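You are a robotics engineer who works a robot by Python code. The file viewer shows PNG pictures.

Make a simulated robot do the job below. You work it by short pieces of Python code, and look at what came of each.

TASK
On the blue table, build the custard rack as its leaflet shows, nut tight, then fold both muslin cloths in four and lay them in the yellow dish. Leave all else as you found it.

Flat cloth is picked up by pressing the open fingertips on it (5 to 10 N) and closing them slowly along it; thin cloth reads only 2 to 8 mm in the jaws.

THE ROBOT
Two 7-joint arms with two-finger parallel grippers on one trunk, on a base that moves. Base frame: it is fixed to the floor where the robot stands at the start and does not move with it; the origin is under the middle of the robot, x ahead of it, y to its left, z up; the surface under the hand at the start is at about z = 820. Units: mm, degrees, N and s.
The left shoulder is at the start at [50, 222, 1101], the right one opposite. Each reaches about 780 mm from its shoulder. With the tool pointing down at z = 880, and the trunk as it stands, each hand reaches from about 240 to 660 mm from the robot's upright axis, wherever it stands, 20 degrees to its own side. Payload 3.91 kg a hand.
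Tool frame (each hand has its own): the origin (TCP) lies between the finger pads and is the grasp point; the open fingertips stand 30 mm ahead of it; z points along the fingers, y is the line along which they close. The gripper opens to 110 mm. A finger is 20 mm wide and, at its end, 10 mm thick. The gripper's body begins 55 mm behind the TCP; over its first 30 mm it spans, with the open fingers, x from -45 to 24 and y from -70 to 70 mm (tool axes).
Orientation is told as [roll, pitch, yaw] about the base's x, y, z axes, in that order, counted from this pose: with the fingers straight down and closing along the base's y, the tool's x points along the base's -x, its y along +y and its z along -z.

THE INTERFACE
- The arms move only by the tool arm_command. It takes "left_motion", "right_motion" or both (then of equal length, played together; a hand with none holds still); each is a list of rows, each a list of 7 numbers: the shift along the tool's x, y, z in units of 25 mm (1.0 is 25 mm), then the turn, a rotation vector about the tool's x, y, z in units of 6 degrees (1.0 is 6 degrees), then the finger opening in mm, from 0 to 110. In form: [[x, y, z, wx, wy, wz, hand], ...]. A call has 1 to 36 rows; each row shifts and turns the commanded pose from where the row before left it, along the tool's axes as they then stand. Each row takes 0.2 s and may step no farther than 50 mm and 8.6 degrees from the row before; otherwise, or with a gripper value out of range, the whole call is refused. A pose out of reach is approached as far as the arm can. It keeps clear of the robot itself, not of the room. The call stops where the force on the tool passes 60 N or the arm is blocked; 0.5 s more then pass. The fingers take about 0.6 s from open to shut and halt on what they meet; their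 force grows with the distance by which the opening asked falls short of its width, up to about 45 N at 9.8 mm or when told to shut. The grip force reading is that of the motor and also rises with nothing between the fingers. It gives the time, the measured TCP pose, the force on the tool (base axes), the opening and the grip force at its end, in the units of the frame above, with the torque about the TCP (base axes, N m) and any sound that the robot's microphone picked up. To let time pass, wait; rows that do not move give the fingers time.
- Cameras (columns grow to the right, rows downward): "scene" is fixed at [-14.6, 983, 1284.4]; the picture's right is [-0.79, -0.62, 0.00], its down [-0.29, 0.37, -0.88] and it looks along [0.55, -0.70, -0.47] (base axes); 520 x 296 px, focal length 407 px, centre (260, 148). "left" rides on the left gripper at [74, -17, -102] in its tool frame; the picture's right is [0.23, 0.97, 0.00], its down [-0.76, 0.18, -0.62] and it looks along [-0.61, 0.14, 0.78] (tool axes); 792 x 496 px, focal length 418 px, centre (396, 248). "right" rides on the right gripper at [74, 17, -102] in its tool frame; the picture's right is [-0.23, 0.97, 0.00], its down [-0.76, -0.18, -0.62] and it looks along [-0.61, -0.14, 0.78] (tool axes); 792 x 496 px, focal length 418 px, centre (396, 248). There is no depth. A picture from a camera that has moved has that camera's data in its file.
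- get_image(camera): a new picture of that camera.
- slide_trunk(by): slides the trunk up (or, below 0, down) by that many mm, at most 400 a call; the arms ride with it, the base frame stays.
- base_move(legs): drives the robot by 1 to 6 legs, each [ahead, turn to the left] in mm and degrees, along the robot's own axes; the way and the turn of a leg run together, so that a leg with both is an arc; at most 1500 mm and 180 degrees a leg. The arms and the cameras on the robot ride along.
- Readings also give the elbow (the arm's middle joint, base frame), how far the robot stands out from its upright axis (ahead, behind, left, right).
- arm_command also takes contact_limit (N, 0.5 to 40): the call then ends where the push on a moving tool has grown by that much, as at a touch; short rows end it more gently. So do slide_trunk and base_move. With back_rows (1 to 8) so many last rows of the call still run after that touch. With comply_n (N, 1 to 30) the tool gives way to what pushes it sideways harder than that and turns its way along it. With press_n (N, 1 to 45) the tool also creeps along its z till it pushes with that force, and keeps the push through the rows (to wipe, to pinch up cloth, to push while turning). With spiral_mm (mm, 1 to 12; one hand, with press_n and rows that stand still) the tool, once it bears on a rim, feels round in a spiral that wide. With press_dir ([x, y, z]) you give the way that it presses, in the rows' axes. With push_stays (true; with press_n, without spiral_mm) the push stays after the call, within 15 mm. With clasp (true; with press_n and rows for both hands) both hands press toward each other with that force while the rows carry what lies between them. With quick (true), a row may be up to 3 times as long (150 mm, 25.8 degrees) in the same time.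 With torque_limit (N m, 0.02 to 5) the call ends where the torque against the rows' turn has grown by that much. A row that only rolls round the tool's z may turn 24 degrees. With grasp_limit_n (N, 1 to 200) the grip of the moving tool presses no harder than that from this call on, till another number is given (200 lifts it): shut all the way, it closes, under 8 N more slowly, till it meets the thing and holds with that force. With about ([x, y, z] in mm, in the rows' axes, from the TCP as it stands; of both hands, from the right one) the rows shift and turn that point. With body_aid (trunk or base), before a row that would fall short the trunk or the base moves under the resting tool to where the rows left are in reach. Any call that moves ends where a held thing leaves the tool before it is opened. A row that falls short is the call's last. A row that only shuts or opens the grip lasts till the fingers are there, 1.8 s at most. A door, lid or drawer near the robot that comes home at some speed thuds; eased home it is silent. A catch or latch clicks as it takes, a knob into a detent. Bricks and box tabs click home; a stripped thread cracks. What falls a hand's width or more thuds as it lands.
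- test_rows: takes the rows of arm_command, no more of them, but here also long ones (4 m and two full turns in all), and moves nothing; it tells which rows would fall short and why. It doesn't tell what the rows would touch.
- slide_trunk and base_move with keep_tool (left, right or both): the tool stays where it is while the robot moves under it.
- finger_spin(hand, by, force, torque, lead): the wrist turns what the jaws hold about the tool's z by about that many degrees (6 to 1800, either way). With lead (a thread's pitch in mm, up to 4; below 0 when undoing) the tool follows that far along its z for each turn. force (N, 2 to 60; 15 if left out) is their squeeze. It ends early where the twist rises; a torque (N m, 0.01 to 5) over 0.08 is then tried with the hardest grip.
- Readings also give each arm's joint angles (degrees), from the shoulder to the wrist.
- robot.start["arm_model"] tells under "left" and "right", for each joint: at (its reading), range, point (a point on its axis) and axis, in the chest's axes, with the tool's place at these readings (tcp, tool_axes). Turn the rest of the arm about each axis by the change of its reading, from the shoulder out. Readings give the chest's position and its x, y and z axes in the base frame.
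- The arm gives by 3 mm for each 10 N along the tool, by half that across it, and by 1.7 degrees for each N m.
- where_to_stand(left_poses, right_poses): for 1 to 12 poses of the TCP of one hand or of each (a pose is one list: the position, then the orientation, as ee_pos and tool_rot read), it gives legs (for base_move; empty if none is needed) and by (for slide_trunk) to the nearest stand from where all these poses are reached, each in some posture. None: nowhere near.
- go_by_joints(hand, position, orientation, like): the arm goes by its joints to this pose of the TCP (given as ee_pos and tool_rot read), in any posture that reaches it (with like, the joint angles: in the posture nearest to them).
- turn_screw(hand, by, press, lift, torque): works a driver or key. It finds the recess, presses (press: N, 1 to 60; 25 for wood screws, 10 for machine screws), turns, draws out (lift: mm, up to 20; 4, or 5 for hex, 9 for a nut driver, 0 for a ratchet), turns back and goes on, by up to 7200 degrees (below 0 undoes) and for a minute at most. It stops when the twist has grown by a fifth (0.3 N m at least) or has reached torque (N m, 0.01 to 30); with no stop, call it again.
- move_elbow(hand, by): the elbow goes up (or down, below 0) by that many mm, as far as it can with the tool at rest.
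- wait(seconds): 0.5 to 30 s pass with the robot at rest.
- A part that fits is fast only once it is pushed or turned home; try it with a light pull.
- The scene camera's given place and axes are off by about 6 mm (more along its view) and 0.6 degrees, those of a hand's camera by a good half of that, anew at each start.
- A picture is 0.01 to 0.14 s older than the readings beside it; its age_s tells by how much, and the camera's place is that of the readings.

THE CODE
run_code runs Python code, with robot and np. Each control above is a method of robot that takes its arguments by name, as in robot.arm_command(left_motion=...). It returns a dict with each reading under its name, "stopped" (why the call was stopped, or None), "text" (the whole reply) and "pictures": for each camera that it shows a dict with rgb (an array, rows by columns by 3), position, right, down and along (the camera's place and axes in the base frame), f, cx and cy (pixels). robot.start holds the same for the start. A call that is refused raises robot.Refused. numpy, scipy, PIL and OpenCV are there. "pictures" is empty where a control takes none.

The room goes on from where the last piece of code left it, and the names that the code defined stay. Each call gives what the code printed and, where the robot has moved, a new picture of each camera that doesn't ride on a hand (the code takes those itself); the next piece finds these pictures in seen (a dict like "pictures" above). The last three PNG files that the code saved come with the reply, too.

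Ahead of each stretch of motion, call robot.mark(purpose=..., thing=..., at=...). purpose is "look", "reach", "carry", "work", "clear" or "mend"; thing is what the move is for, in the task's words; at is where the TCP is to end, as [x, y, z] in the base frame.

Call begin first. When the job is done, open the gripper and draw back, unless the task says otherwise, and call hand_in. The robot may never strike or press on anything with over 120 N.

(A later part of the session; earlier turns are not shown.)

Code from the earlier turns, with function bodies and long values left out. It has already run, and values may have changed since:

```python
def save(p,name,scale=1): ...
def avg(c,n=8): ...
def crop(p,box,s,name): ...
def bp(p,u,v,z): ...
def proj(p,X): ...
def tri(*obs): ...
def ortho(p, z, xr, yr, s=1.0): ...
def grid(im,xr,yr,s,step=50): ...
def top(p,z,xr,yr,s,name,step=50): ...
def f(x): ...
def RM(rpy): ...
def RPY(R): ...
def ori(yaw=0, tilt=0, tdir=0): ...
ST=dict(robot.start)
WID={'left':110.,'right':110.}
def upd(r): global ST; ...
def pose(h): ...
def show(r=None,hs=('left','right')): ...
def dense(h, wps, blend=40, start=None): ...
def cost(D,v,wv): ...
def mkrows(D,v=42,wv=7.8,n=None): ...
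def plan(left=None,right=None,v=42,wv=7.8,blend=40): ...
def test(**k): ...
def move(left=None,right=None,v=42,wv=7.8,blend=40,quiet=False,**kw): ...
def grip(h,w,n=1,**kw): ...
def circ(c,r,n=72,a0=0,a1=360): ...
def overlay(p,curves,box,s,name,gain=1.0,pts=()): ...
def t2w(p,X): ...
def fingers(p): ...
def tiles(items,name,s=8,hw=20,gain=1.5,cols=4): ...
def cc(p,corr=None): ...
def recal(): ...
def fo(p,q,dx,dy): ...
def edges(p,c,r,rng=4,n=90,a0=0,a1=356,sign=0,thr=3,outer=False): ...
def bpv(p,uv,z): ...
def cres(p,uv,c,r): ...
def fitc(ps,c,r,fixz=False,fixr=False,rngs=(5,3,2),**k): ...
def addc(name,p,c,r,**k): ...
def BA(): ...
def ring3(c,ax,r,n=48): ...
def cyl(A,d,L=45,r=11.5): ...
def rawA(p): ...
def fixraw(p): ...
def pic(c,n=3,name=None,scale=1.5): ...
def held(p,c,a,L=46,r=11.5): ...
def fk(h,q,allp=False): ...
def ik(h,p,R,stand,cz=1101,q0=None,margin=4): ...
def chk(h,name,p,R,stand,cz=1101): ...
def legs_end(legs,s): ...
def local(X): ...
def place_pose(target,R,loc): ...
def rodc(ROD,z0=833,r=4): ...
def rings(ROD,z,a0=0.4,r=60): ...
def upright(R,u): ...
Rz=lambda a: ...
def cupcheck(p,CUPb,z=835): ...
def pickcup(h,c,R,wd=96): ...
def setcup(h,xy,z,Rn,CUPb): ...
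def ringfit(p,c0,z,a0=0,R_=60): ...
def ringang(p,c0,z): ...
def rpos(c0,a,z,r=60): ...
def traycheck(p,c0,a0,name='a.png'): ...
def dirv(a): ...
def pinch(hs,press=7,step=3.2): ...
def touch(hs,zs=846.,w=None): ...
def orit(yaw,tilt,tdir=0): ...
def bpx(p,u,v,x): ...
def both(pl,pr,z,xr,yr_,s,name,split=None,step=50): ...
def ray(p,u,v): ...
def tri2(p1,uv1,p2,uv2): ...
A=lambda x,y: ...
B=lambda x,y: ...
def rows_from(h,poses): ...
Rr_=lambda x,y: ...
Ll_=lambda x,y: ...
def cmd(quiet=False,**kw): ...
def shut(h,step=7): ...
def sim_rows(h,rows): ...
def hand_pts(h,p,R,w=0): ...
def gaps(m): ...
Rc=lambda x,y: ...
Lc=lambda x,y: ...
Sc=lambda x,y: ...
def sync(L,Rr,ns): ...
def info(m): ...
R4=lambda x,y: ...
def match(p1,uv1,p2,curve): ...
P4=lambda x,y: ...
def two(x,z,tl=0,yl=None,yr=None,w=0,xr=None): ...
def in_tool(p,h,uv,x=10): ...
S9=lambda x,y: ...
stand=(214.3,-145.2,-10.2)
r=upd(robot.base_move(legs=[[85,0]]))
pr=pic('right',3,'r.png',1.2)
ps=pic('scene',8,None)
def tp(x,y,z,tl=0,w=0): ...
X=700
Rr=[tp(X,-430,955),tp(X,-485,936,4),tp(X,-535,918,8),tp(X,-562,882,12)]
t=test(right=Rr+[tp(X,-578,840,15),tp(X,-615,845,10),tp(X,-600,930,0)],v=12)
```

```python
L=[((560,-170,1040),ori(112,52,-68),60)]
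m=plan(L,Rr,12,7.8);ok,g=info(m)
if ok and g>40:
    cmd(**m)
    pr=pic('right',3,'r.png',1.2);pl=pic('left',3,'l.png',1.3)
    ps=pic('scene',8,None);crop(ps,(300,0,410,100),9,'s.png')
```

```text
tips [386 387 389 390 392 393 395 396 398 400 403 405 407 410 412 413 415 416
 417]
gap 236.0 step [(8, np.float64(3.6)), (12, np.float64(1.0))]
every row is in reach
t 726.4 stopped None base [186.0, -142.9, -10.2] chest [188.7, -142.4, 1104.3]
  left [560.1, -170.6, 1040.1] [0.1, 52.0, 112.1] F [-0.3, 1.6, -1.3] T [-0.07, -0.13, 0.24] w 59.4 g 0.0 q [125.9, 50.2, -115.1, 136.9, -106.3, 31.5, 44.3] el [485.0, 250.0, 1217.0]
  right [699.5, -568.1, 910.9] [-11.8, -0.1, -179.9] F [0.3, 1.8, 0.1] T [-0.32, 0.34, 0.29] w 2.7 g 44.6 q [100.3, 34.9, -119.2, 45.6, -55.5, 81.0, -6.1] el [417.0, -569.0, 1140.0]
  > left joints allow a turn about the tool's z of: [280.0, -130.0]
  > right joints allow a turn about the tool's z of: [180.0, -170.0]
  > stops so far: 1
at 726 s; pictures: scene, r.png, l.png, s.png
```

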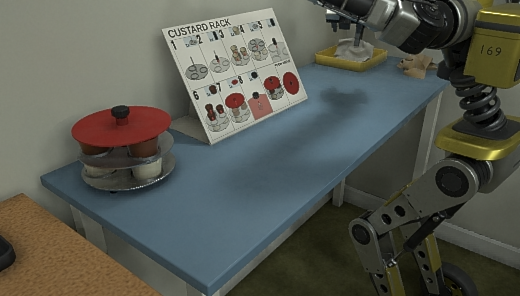

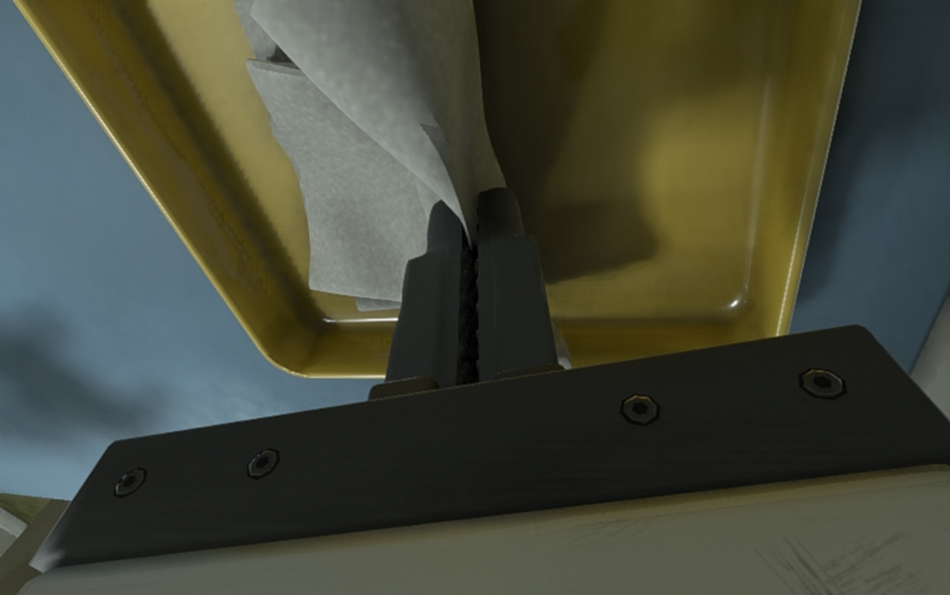

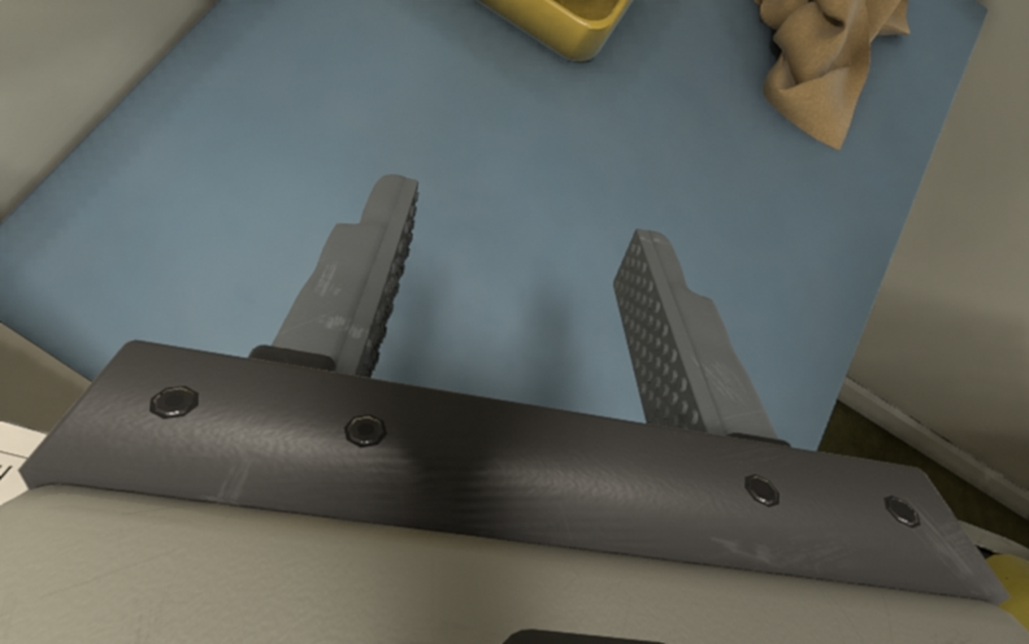

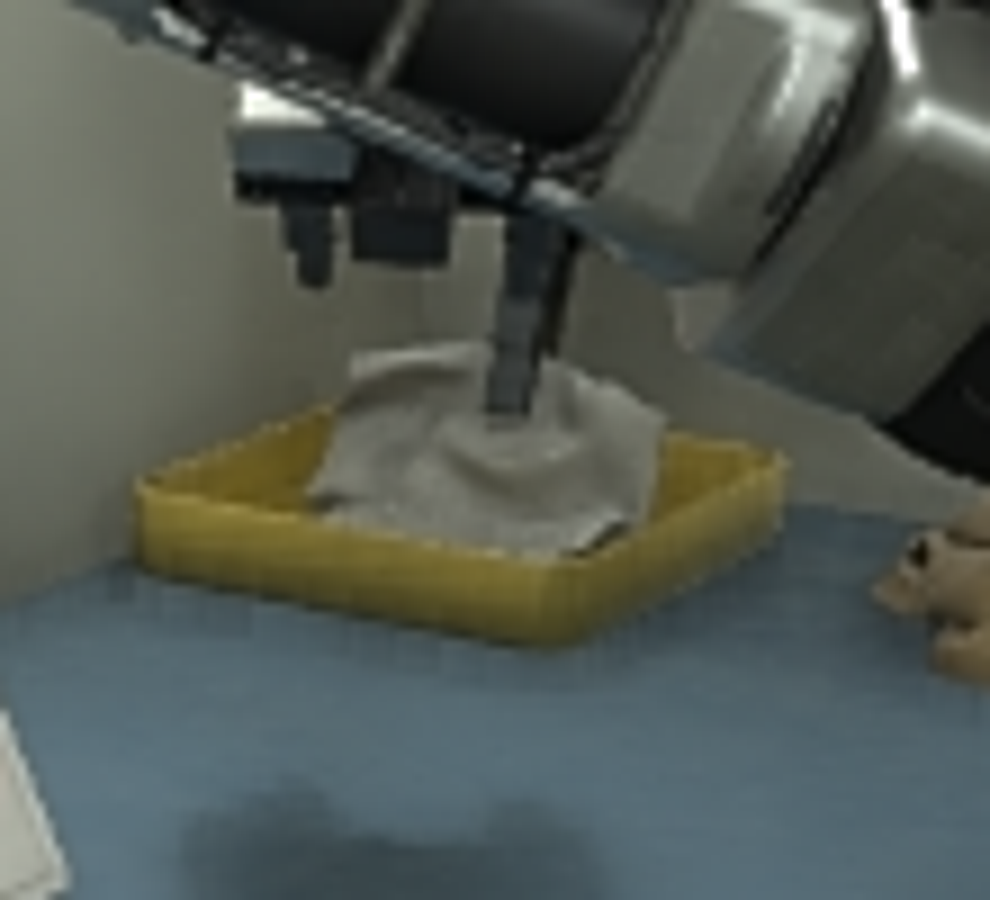

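```python
for uv in [(310,290),(357,308),(248,60),(300,185),(270,55)]: print(uv,bp(pr,uv[0]/1.2,uv[1]/1.2,826))
for uv in [(322,321),(738,305),(768,100),(200,40)]: print('floor',bp(pr,uv[0]/1.2,uv[1]/1.2,823))
crop(pr,(170,0,480,300),4,'r.png')
```

```text
(310, 290) [ 635.1 -442.3  826. ]
(357, 308) [ 621.3 -464.8  826. ]
(248, 60) [ 746.5 -469.9  826. ]
(300, 185) [ 694.1 -466.3  826. ]
(270, 55) [ 746.5 -480.   826. ]
floor [ 610.1 -436.3  823. ]
floor [ 611.6 -649.4  823. ]
floor [ 701.4 -650.7  823. ]
floor [ 756.2 -451.4  823. ]
at 726 s; pictures: r.png
```

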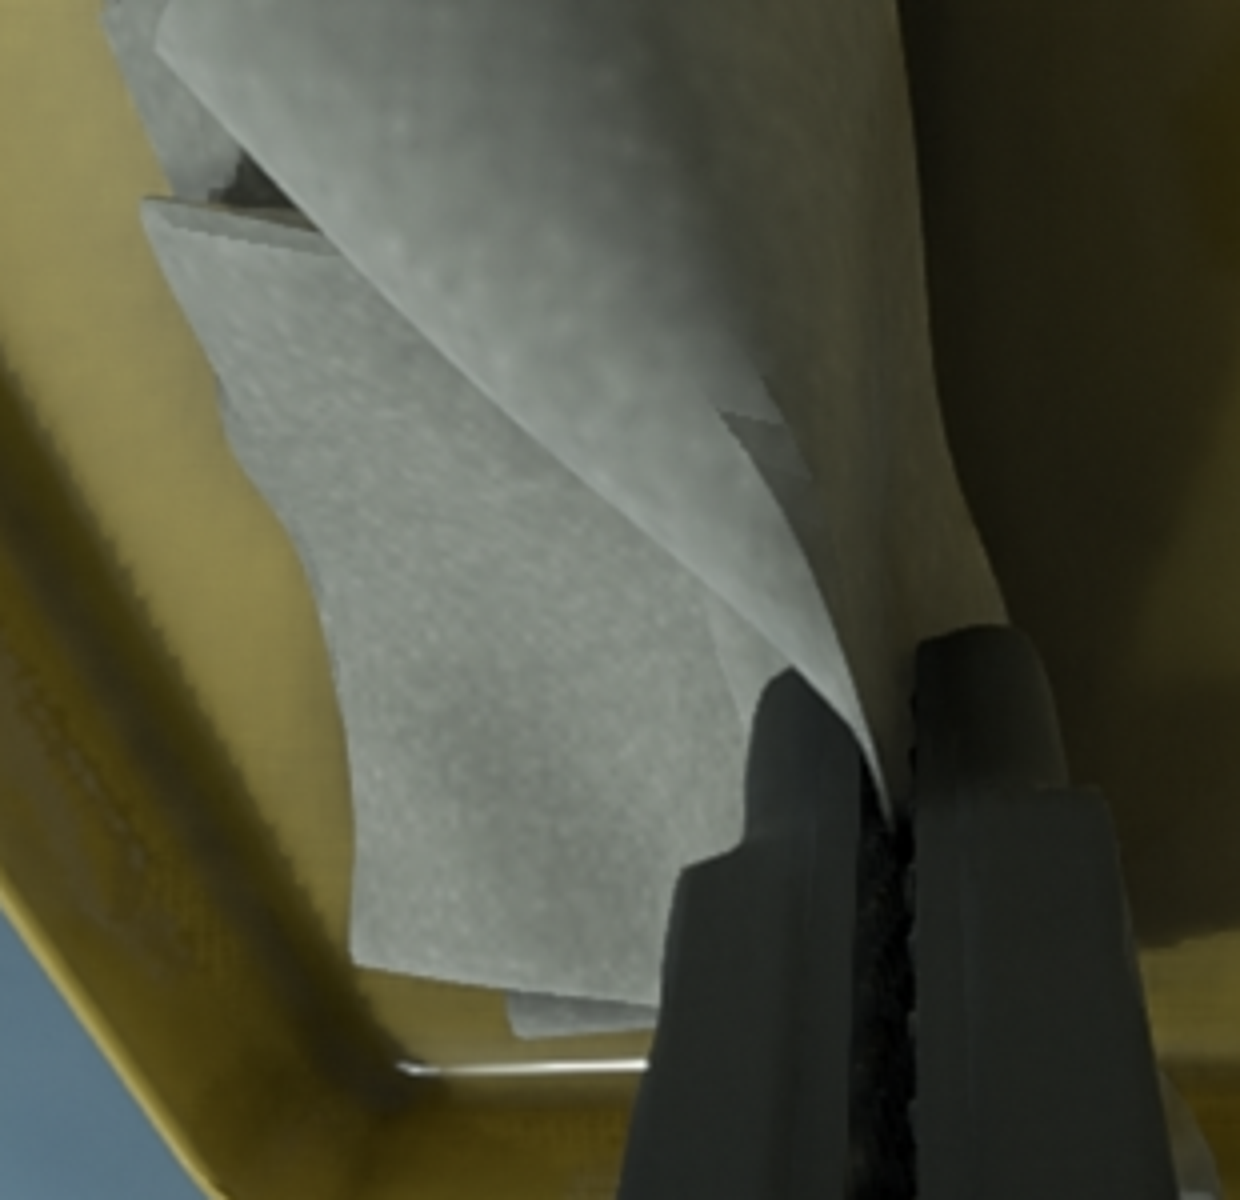

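```python
move(right=[tp(X,-577,858,14),tp(X,-586,840,15)],v=9,contact_limit=6)
robot.mark(purpose='clear',thing='white muslin cloth',at=[700,-590,980])
cmd(right_motion=[[0,0,0,0,0,0,26]],quiet=True)
move(right=[tp(X,-600,848,13,30),tp(X,-622,858,8,30),tp(X-5,-600,900,3,30),tp(690,-545,985,0,40)],v=14,blend=12)
pr=pic('right',3,'r.png',1.3)
ps=pic('scene',8,None);crop(ps,(300,0,410,100),9,'s.png')
```

```text
t 728.9 stopped None base [186.0, -142.9, -10.2] chest [188.7, -142.4, 1104.3]
  right [700.0, -593.7, 868.8] [-15.4, 0.1, 179.7] F [0.1, 1.8, 0.1] T [-0.3, 0.25, 0.28] w 2.7 g 45.0 q [91.7, 32.4, -116.3, 31.8, -52.3, 82.1, -16.0] el [429.0, -559.0, 1103.0]
  > right joints allow a turn about the tool's z of: [190.0, -150.0]
  > stops so far: 1
t 733.1 stopped None base [186.0, -142.9, -10.2] chest [188.7, -142.4, 1104.0]
  right [690.0, -545.3, 1015.5] [0.0, -0.1, -179.9] F [0.3, 1.7, -0.9] T [-0.42, 0.14, -0.07] w 38.9 g 0.0 q [117.0, 33.2, -124.8, 57.5, -61.0, 87.1, 6.1] el [402.0, -559.0, 1211.0]
  > right joints allow a turn about the tool's z of: [170.0, -180.0]
  > stops so far: 1
at 733 s; pictures: scene, r.png, s.png
```

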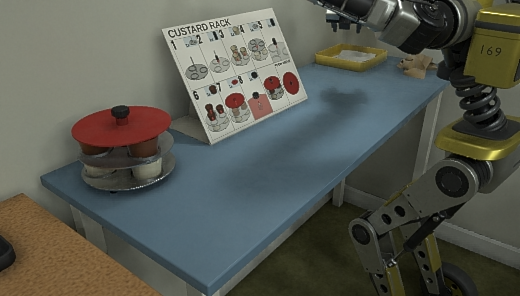

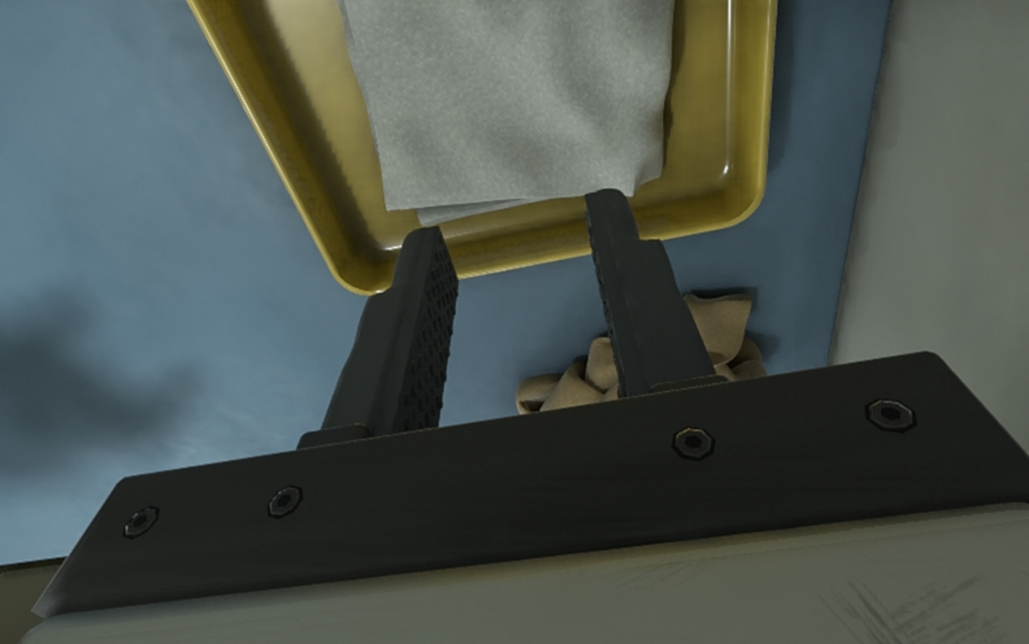

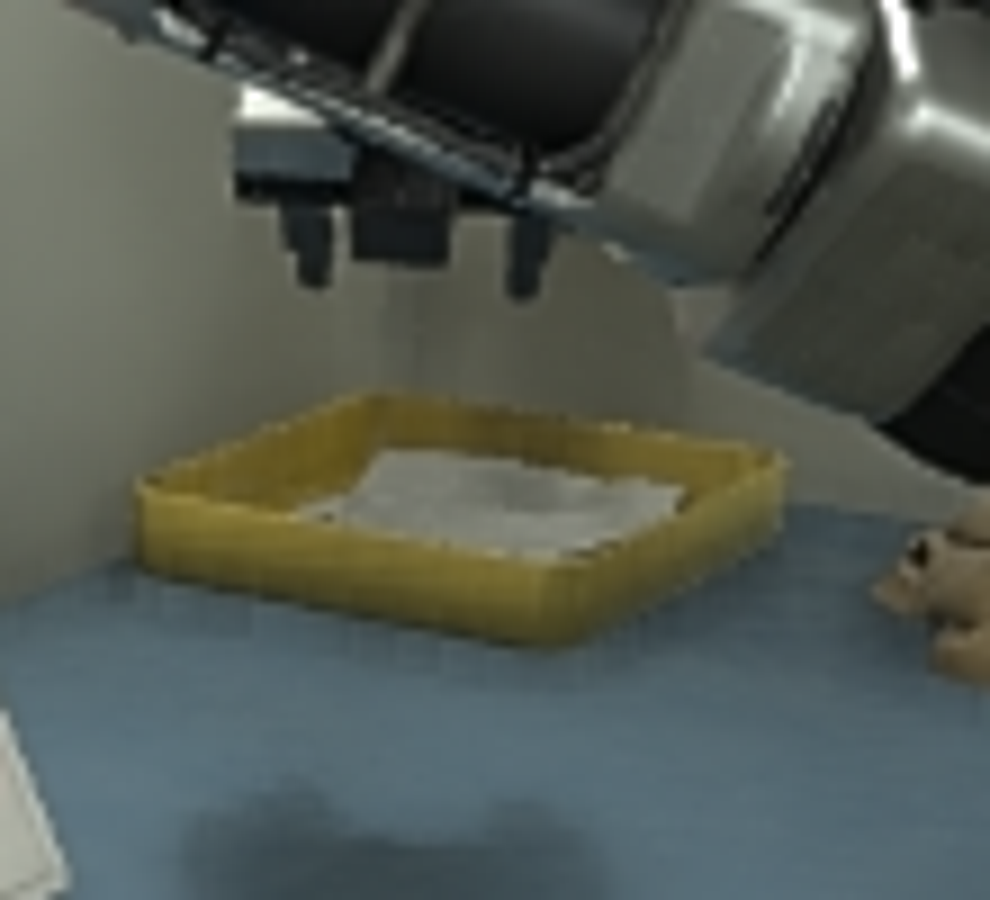

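```python
robot.mark(purpose='reach',thing='tan muslin cloth',at=[420,-515,1000])
Rr=[((600,-520,1040),ori(-130),50),((450,-500,1030),ori(-80),54)]
L=[((540,-60,1040),ori(100,40,-80),54)]
m=plan(L,Rr,34,7.8);ok,g=info(m)
if ok and g>40:
    cmd(**m)
    pr=pic('right',4,'r.png',1.4)
    pl=pic('left',4,'l.png',1.2)
```

```text
tips [375 376 377 379 381 383 387 390 394 399 406 413 421 428 432]
gap 292.0 step [(8, np.float64(1.2)), (22, np.float64(7.3))]
every row is in reach
t 736.4 stopped None base [186.0, -142.9, -10.2] chest [188.7, -142.5, 1104.2]
  left [540.1, -59.5, 1040.1] [-0.4, 40.0, 99.6] F [-2.3, -0.1, -3.0] T [-0.09, -0.29, 0.31] w 53.5 g 0.1 q [131.2, 73.4, -114.2, 136.6, -64.6, 53.1, -10.7] el [410.0, 328.0, 1166.0]
  right [448.9, -500.0, 1029.5] [0.2, 0.1, -80.0] F [0.7, 1.3, 0.2] T [-0.23, 0.1, 0.16] w 53.7 g 0.1 q [135.8, 75.6, -115.1, 125.2, -69.9, 99.5, -61.5] el [216.0, -662.0, 1164.0]
  > left joints allow a turn about the tool's z of: [160.0, -190.0]
  > right joints allow a turn about the tool's z of: [230.0, -110.0]
  > stops so far: 1
at 736 s; pictures: scene, r.png, l.png
```

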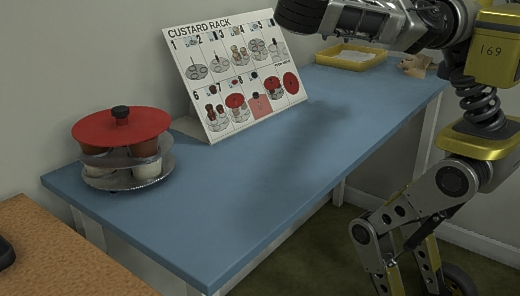

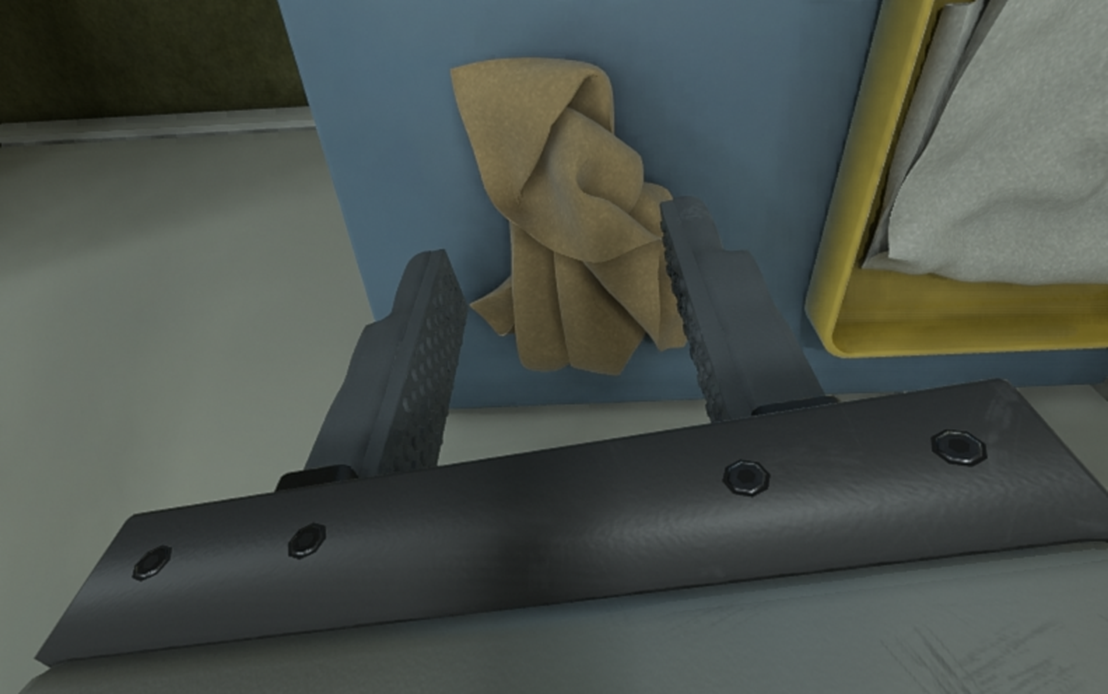

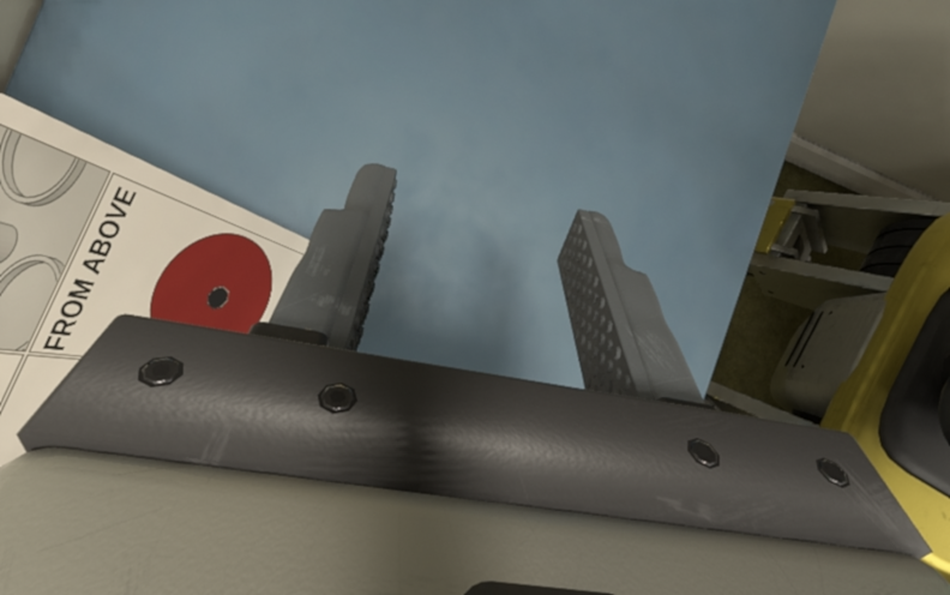

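```python
crop(pr,(305,25,505,280),5,'r.png')
top(pr,826,(360,820),(-700,-400),2.4,'t.png',step=25)
print(bp(pr,451/1.4,69/1.4,822))
```

```text
[ 397.4 -492.3  822. ]
at 736 s; pictures: r.png, t.png
```

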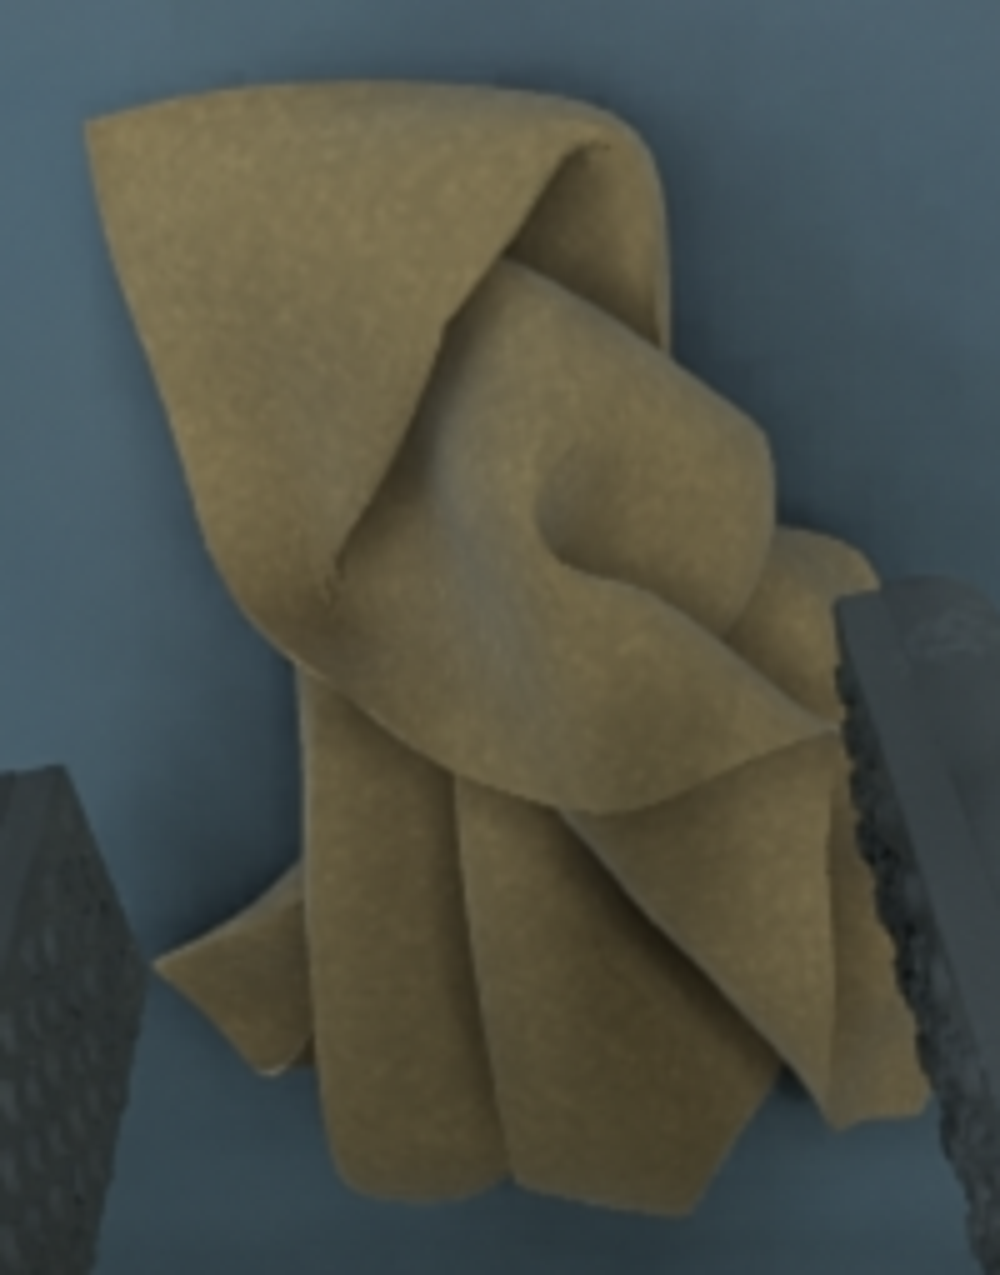

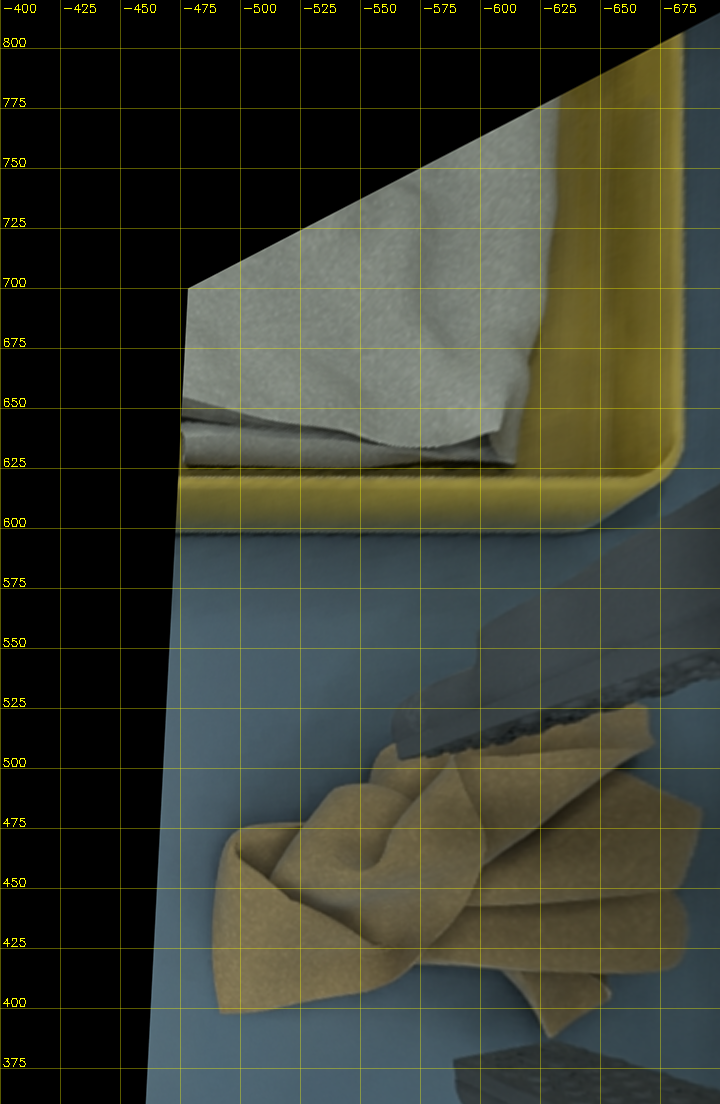

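```python
robot.mark(purpose='reach',thing='tan muslin cloth',at=[413,-508,852])
r=upd(robot.base_move(legs=[[-56,0]]));show(r,['right'])
Rq=ori(-133)
Rr=[((413,-508,930),Rq,42),((413,-508,895),Rq,42)]
L=[((480,110,1040),ori(70,10,-80),54)]
m=plan(L,Rr,30,7.8);ok,g=info(m)
if ok:
    cmd(**m)
    pr=pic('right',3,'r.png',1.4)
```

```text
t 737.6 stopped None base [136.2, -133.5, -10.5] chest [134.1, -132.4, 1104.2]
  right [394.8, -489.9, 1029.7] [0.1, 0.1, -80.1] F [-0.7, 1.7, -0.2] T [-0.37, 0.0, 0.1] w 53.7 g 0.1 q [135.8, 75.4, -115.1, 125.0, -69.9, 99.5, -61.4] el [162.0, -652.0, 1164.0]
  > stops so far: 1
tips [445 467 489 512 535 558 582 606 625 634]
gap 336.0 step [(18, np.float64(4.8)), (21, np.float64(7.1))]
every row is in reach
t 739.9 stopped None base [136.0, -133.5, -10.5] chest [134.1, -132.3, 1104.2]
  left [479.2, 110.2, 1040.2] [-5.3, 8.8, 69.7] F [-0.2, -0.4, -2.0] T [0.05, -0.07, 0.04] w 53.5 g 0.0 q [133.9, 85.5, -106.7, 129.5, -65.7, 98.9, -51.7] el [311.0, 361.0, 1129.0]
  right [413.1, -508.1, 894.8] [-0.1, 0.0, -133.1] F [-0.9, 0.8, 0.5] T [-0.3, 0.03, 0.25] w 43.7 g 0.0 q [117.0, 76.9, -123.9, 124.3, -89.2, 80.5, -11.7] el [170.0, -656.0, 1132.0]
  > left joints allow a turn about the tool's z of: [120.0, -220.0]
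  > right joints allow a turn about the tool's z of: [180.0, -160.0]
  > stops so far: 1
at 740 s; pictures: scene, r.png
```

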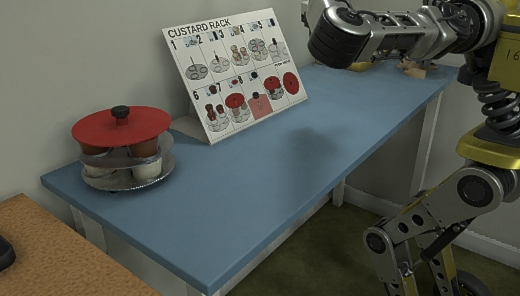

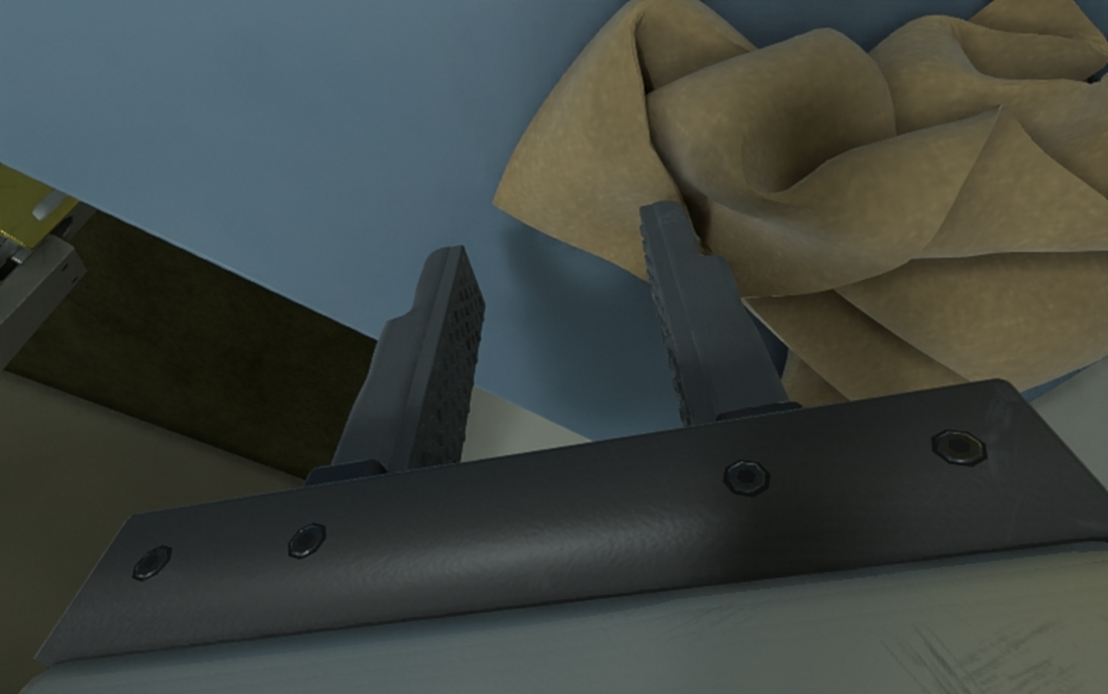

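```python
print(bp(pr,493/1.4,203/1.4,822))
move(right=[((411.5,-506.5,864),Rq,42)],v=12,contact_limit=6,quiet=True)
move(right=[((411.5,-506.5,846),Rq)],v=4,contact_limit=5)
robot.mark(purpose='work',thing='tan muslin cloth',at=[411,-506,852])
pinch(['right'],press=7,step=4)
pr=pic('right',3,'r.png',1.4)
```

```text
[ 398.2 -493.3  822. ]
t 743.2 stopped stopped in row 5 (right hand): the force on the tool changed by as much as was asked; the commanded pose now lies on the row's line, as far along as the tool got base [136.0, -133.5, -10.5] chest [134.0, -132.3, 1104.1]
  right [412.4, -506.5, 853.1] [0.3, 0.1, -133.0] F [-0.3, 0.5, 1.2] T [-0.09, 0.12, 0.16] w 40.5 g 0.1 q [110.5, 75.7, -126.0, 123.7, -95.1, 73.8, -10.1] el [178.0, -655.0, 1124.0]
  > right joints allow a turn about the tool's z of: [180.0, -160.0]
  > stops so far: 1
  > stopped in row 5 (right hand): the force on the tool changed by as much as was asked; the commanded pose now lies on the row's line, as far along as the tool got
t 752.0 stopped None base [136.0, -133.4, -10.5] chest [133.8, -132.0, 1104.2]
  right [412.4, -506.9, 852.6] [0.6, 0.3, -133.1] F [-0.2, -0.1, 7.0] T [-0.07, 0.0, 0.11] w 2.2 g 14.2 q [110.2, 75.9, -125.7, 123.8, -95.5, 73.6, -10.1] el [177.0, -656.0, 1124.0]
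  > right joints allow a turn about the tool's z of: [180.0, -160.0]
  > stops so far: 1
at 752 s; pictures: scene, r.png
```

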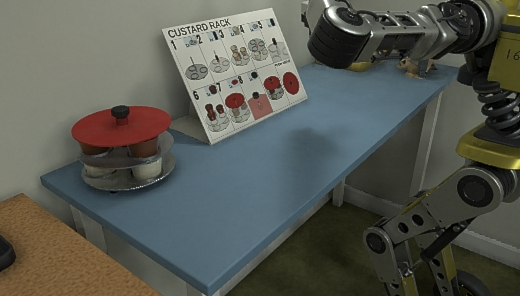

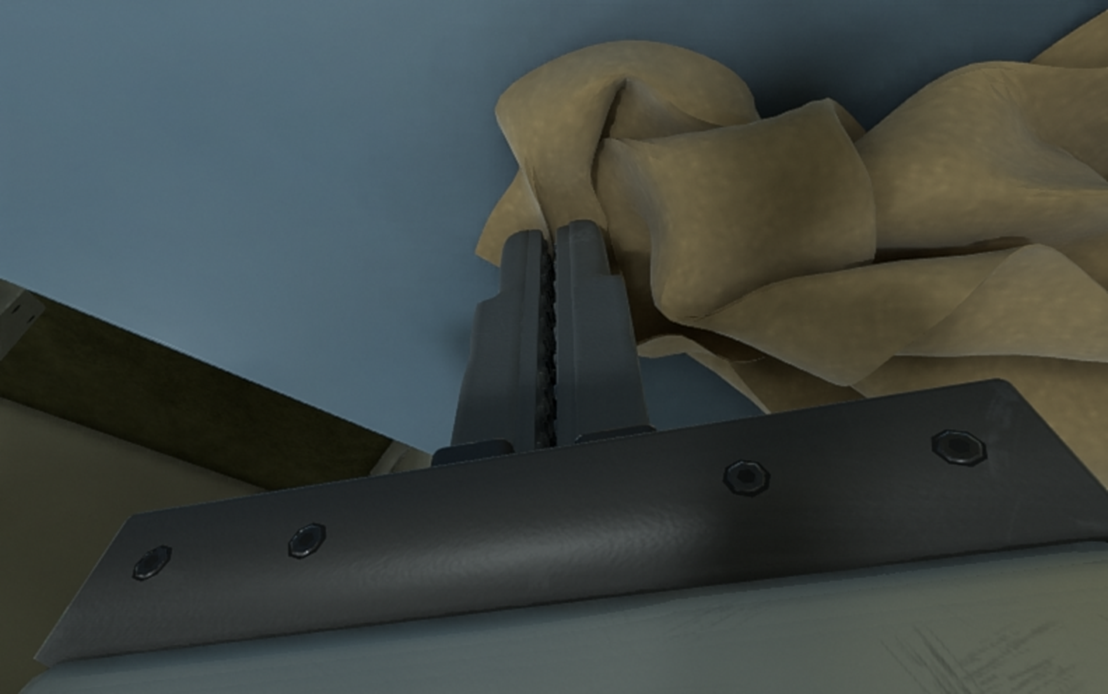

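```python
robot.mark(purpose='carry',thing='tan muslin cloth',at=[410,-90,880])
move(right=[((414,-500,900),Rq,0)],v=12)
pr=pic('right',2,'r0.png',1)
if ST['right_width']>1.0:
    Rr=[((435,-470,1010),Rq,0),((490,-420,1120),Rq,0),((465,-270,1020),Rq,0),((425,-150,920),Rq,0),((410,-90,885),Rq,0)]
    m=plan(None,Rr,24,7.8);ok,g=info(m)
    if ok and g>30: cmd(**m)
pr=pic('right',3,'r.png',1.2)
ps=pic('scene',8,None);crop(ps,(315,20,445,130),8,'s.png')
```

```text
t 753.6 stopped None base [136.0, -133.4, -10.5] chest [134.1, -132.4, 1104.6]
  right [413.9, -499.4, 897.0] [-0.3, -0.3, -132.6] F [-0.4, 1.9, -1.3] T [-0.32, -0.04, -0.07] w 2.2 g 13.6 q [110.7, 76.3, -116.6, 124.9, -89.5, 82.3, -10.3] el [176.0, -656.0, 1127.0]
  > right joints allow a turn about the tool's z of: [180.0, -160.0]
  > stops so far: 1
gap 85.0 step [(23, np.float64(0.1))]
every row is in reach
t 759.7 stopped None base [136.0, -133.5, -10.5] chest [134.1, -132.3, 1105.0]
  right [411.1, -89.7, 885.4] [-0.1, 0.0, -133.1] F [-0.5, -0.3, -0.2] T [0.0, -0.14, 0.41] w 2.2 g 13.9 q [108.8, -7.6, -108.8, 106.7, -76.8, 64.9, 51.0] el [428.0, -353.0, 1193.0]
  > right joints allow a turn about the tool's z of: [130.0, -220.0]
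  > stops so far: 1
at 760 s; pictures: scene, r0.png, r.png, s.png
```

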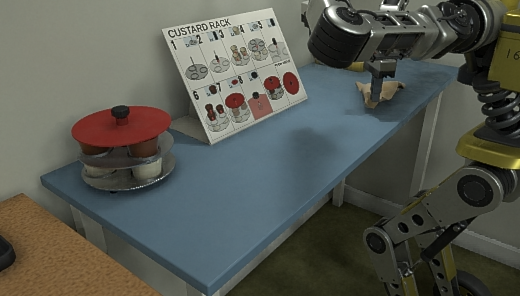

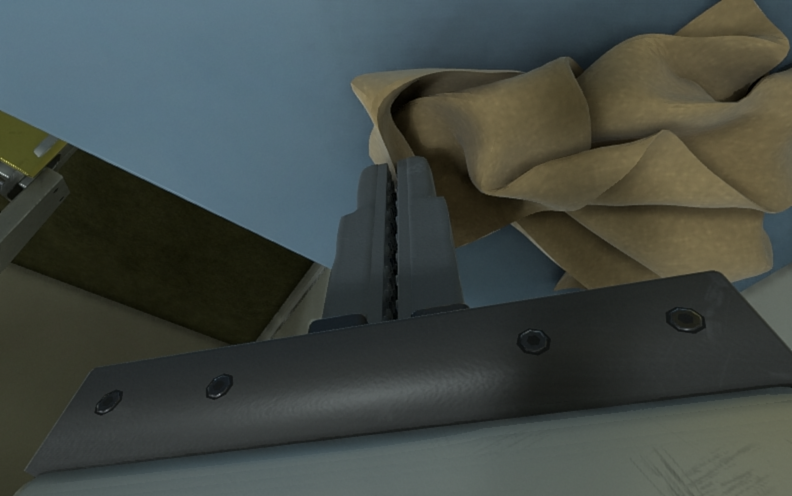

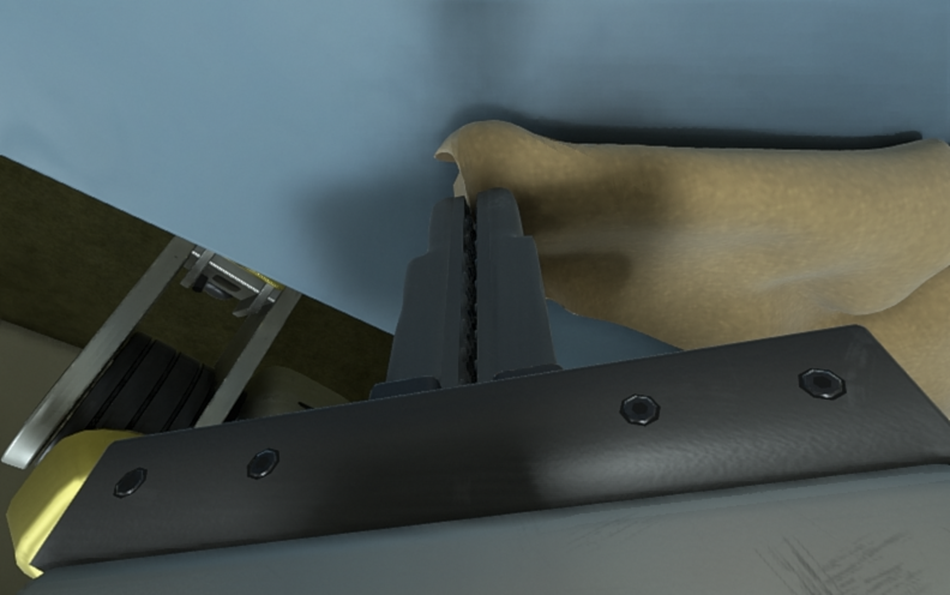

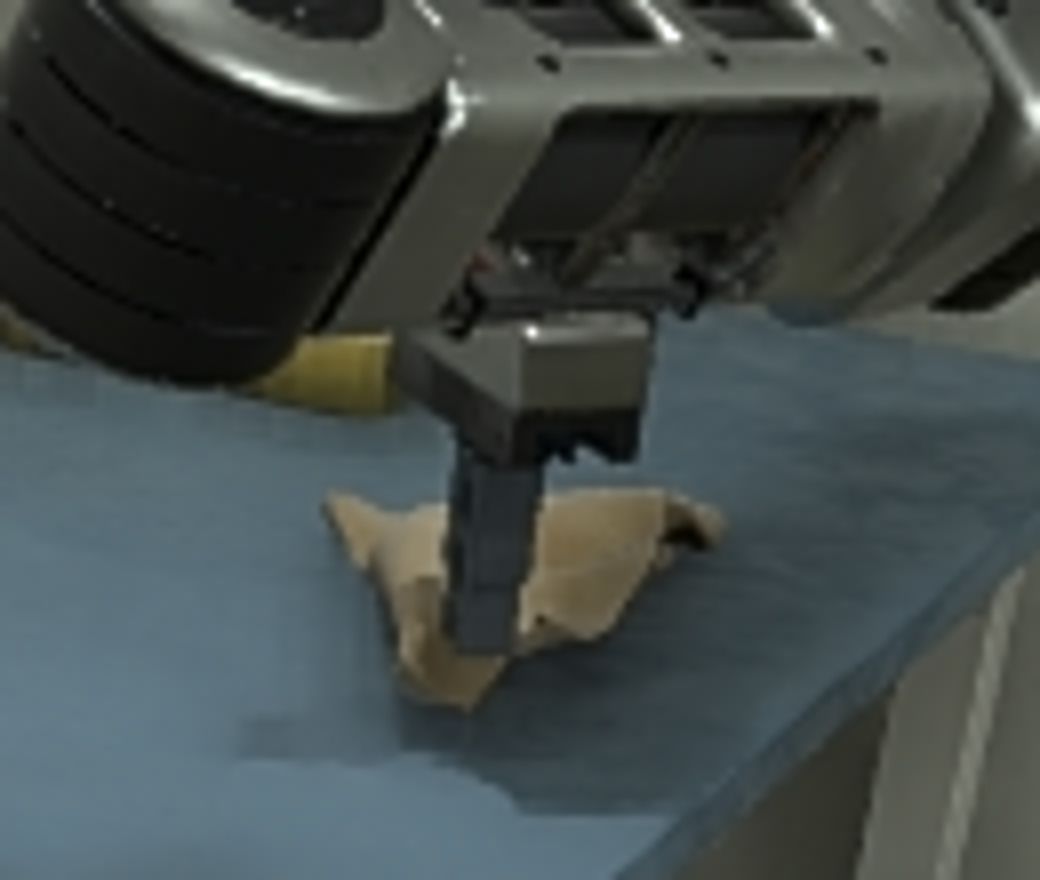

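```python
ps=pic('scene',5); crop(ps,(295,0,455,130),6,'s.png')
pl=pic('left',3,'l.png',1.5); pr=pic('right',3,'r.png',1.5)
print(pose('left')[0],pose('right')[0],WID, ST['right_width'])
print([k for k in ST.keys()])
```

```text
[ 479.2  109.9 1040.1] [411.1 -89.7 885.4] {'left': 54.0, 'right': 0.0} 2.2
['stopped', 'text', 'clock', 'left_ee_pos', 'left_tool_rot', 'left_contact_force', 'left_torque', 'left_width', 'left_grip_force', 'left_joint angles', 'left_elbow', 'right_ee_pos', 'right_tool_rot', 'right_contact_force', 'right_torque', 'right_width', 'right_grip_force', 'right_joint angles', 'right_elbow', "right joints allow a turn about the tool's z of", 'trunk travel left (down, up)', 'robot x, y, heading', 'stands out', 'chest position', 'chest axes', 'stops so far', 'pictures']
at 760 s; pictures: s.png, l.png, r.png
```

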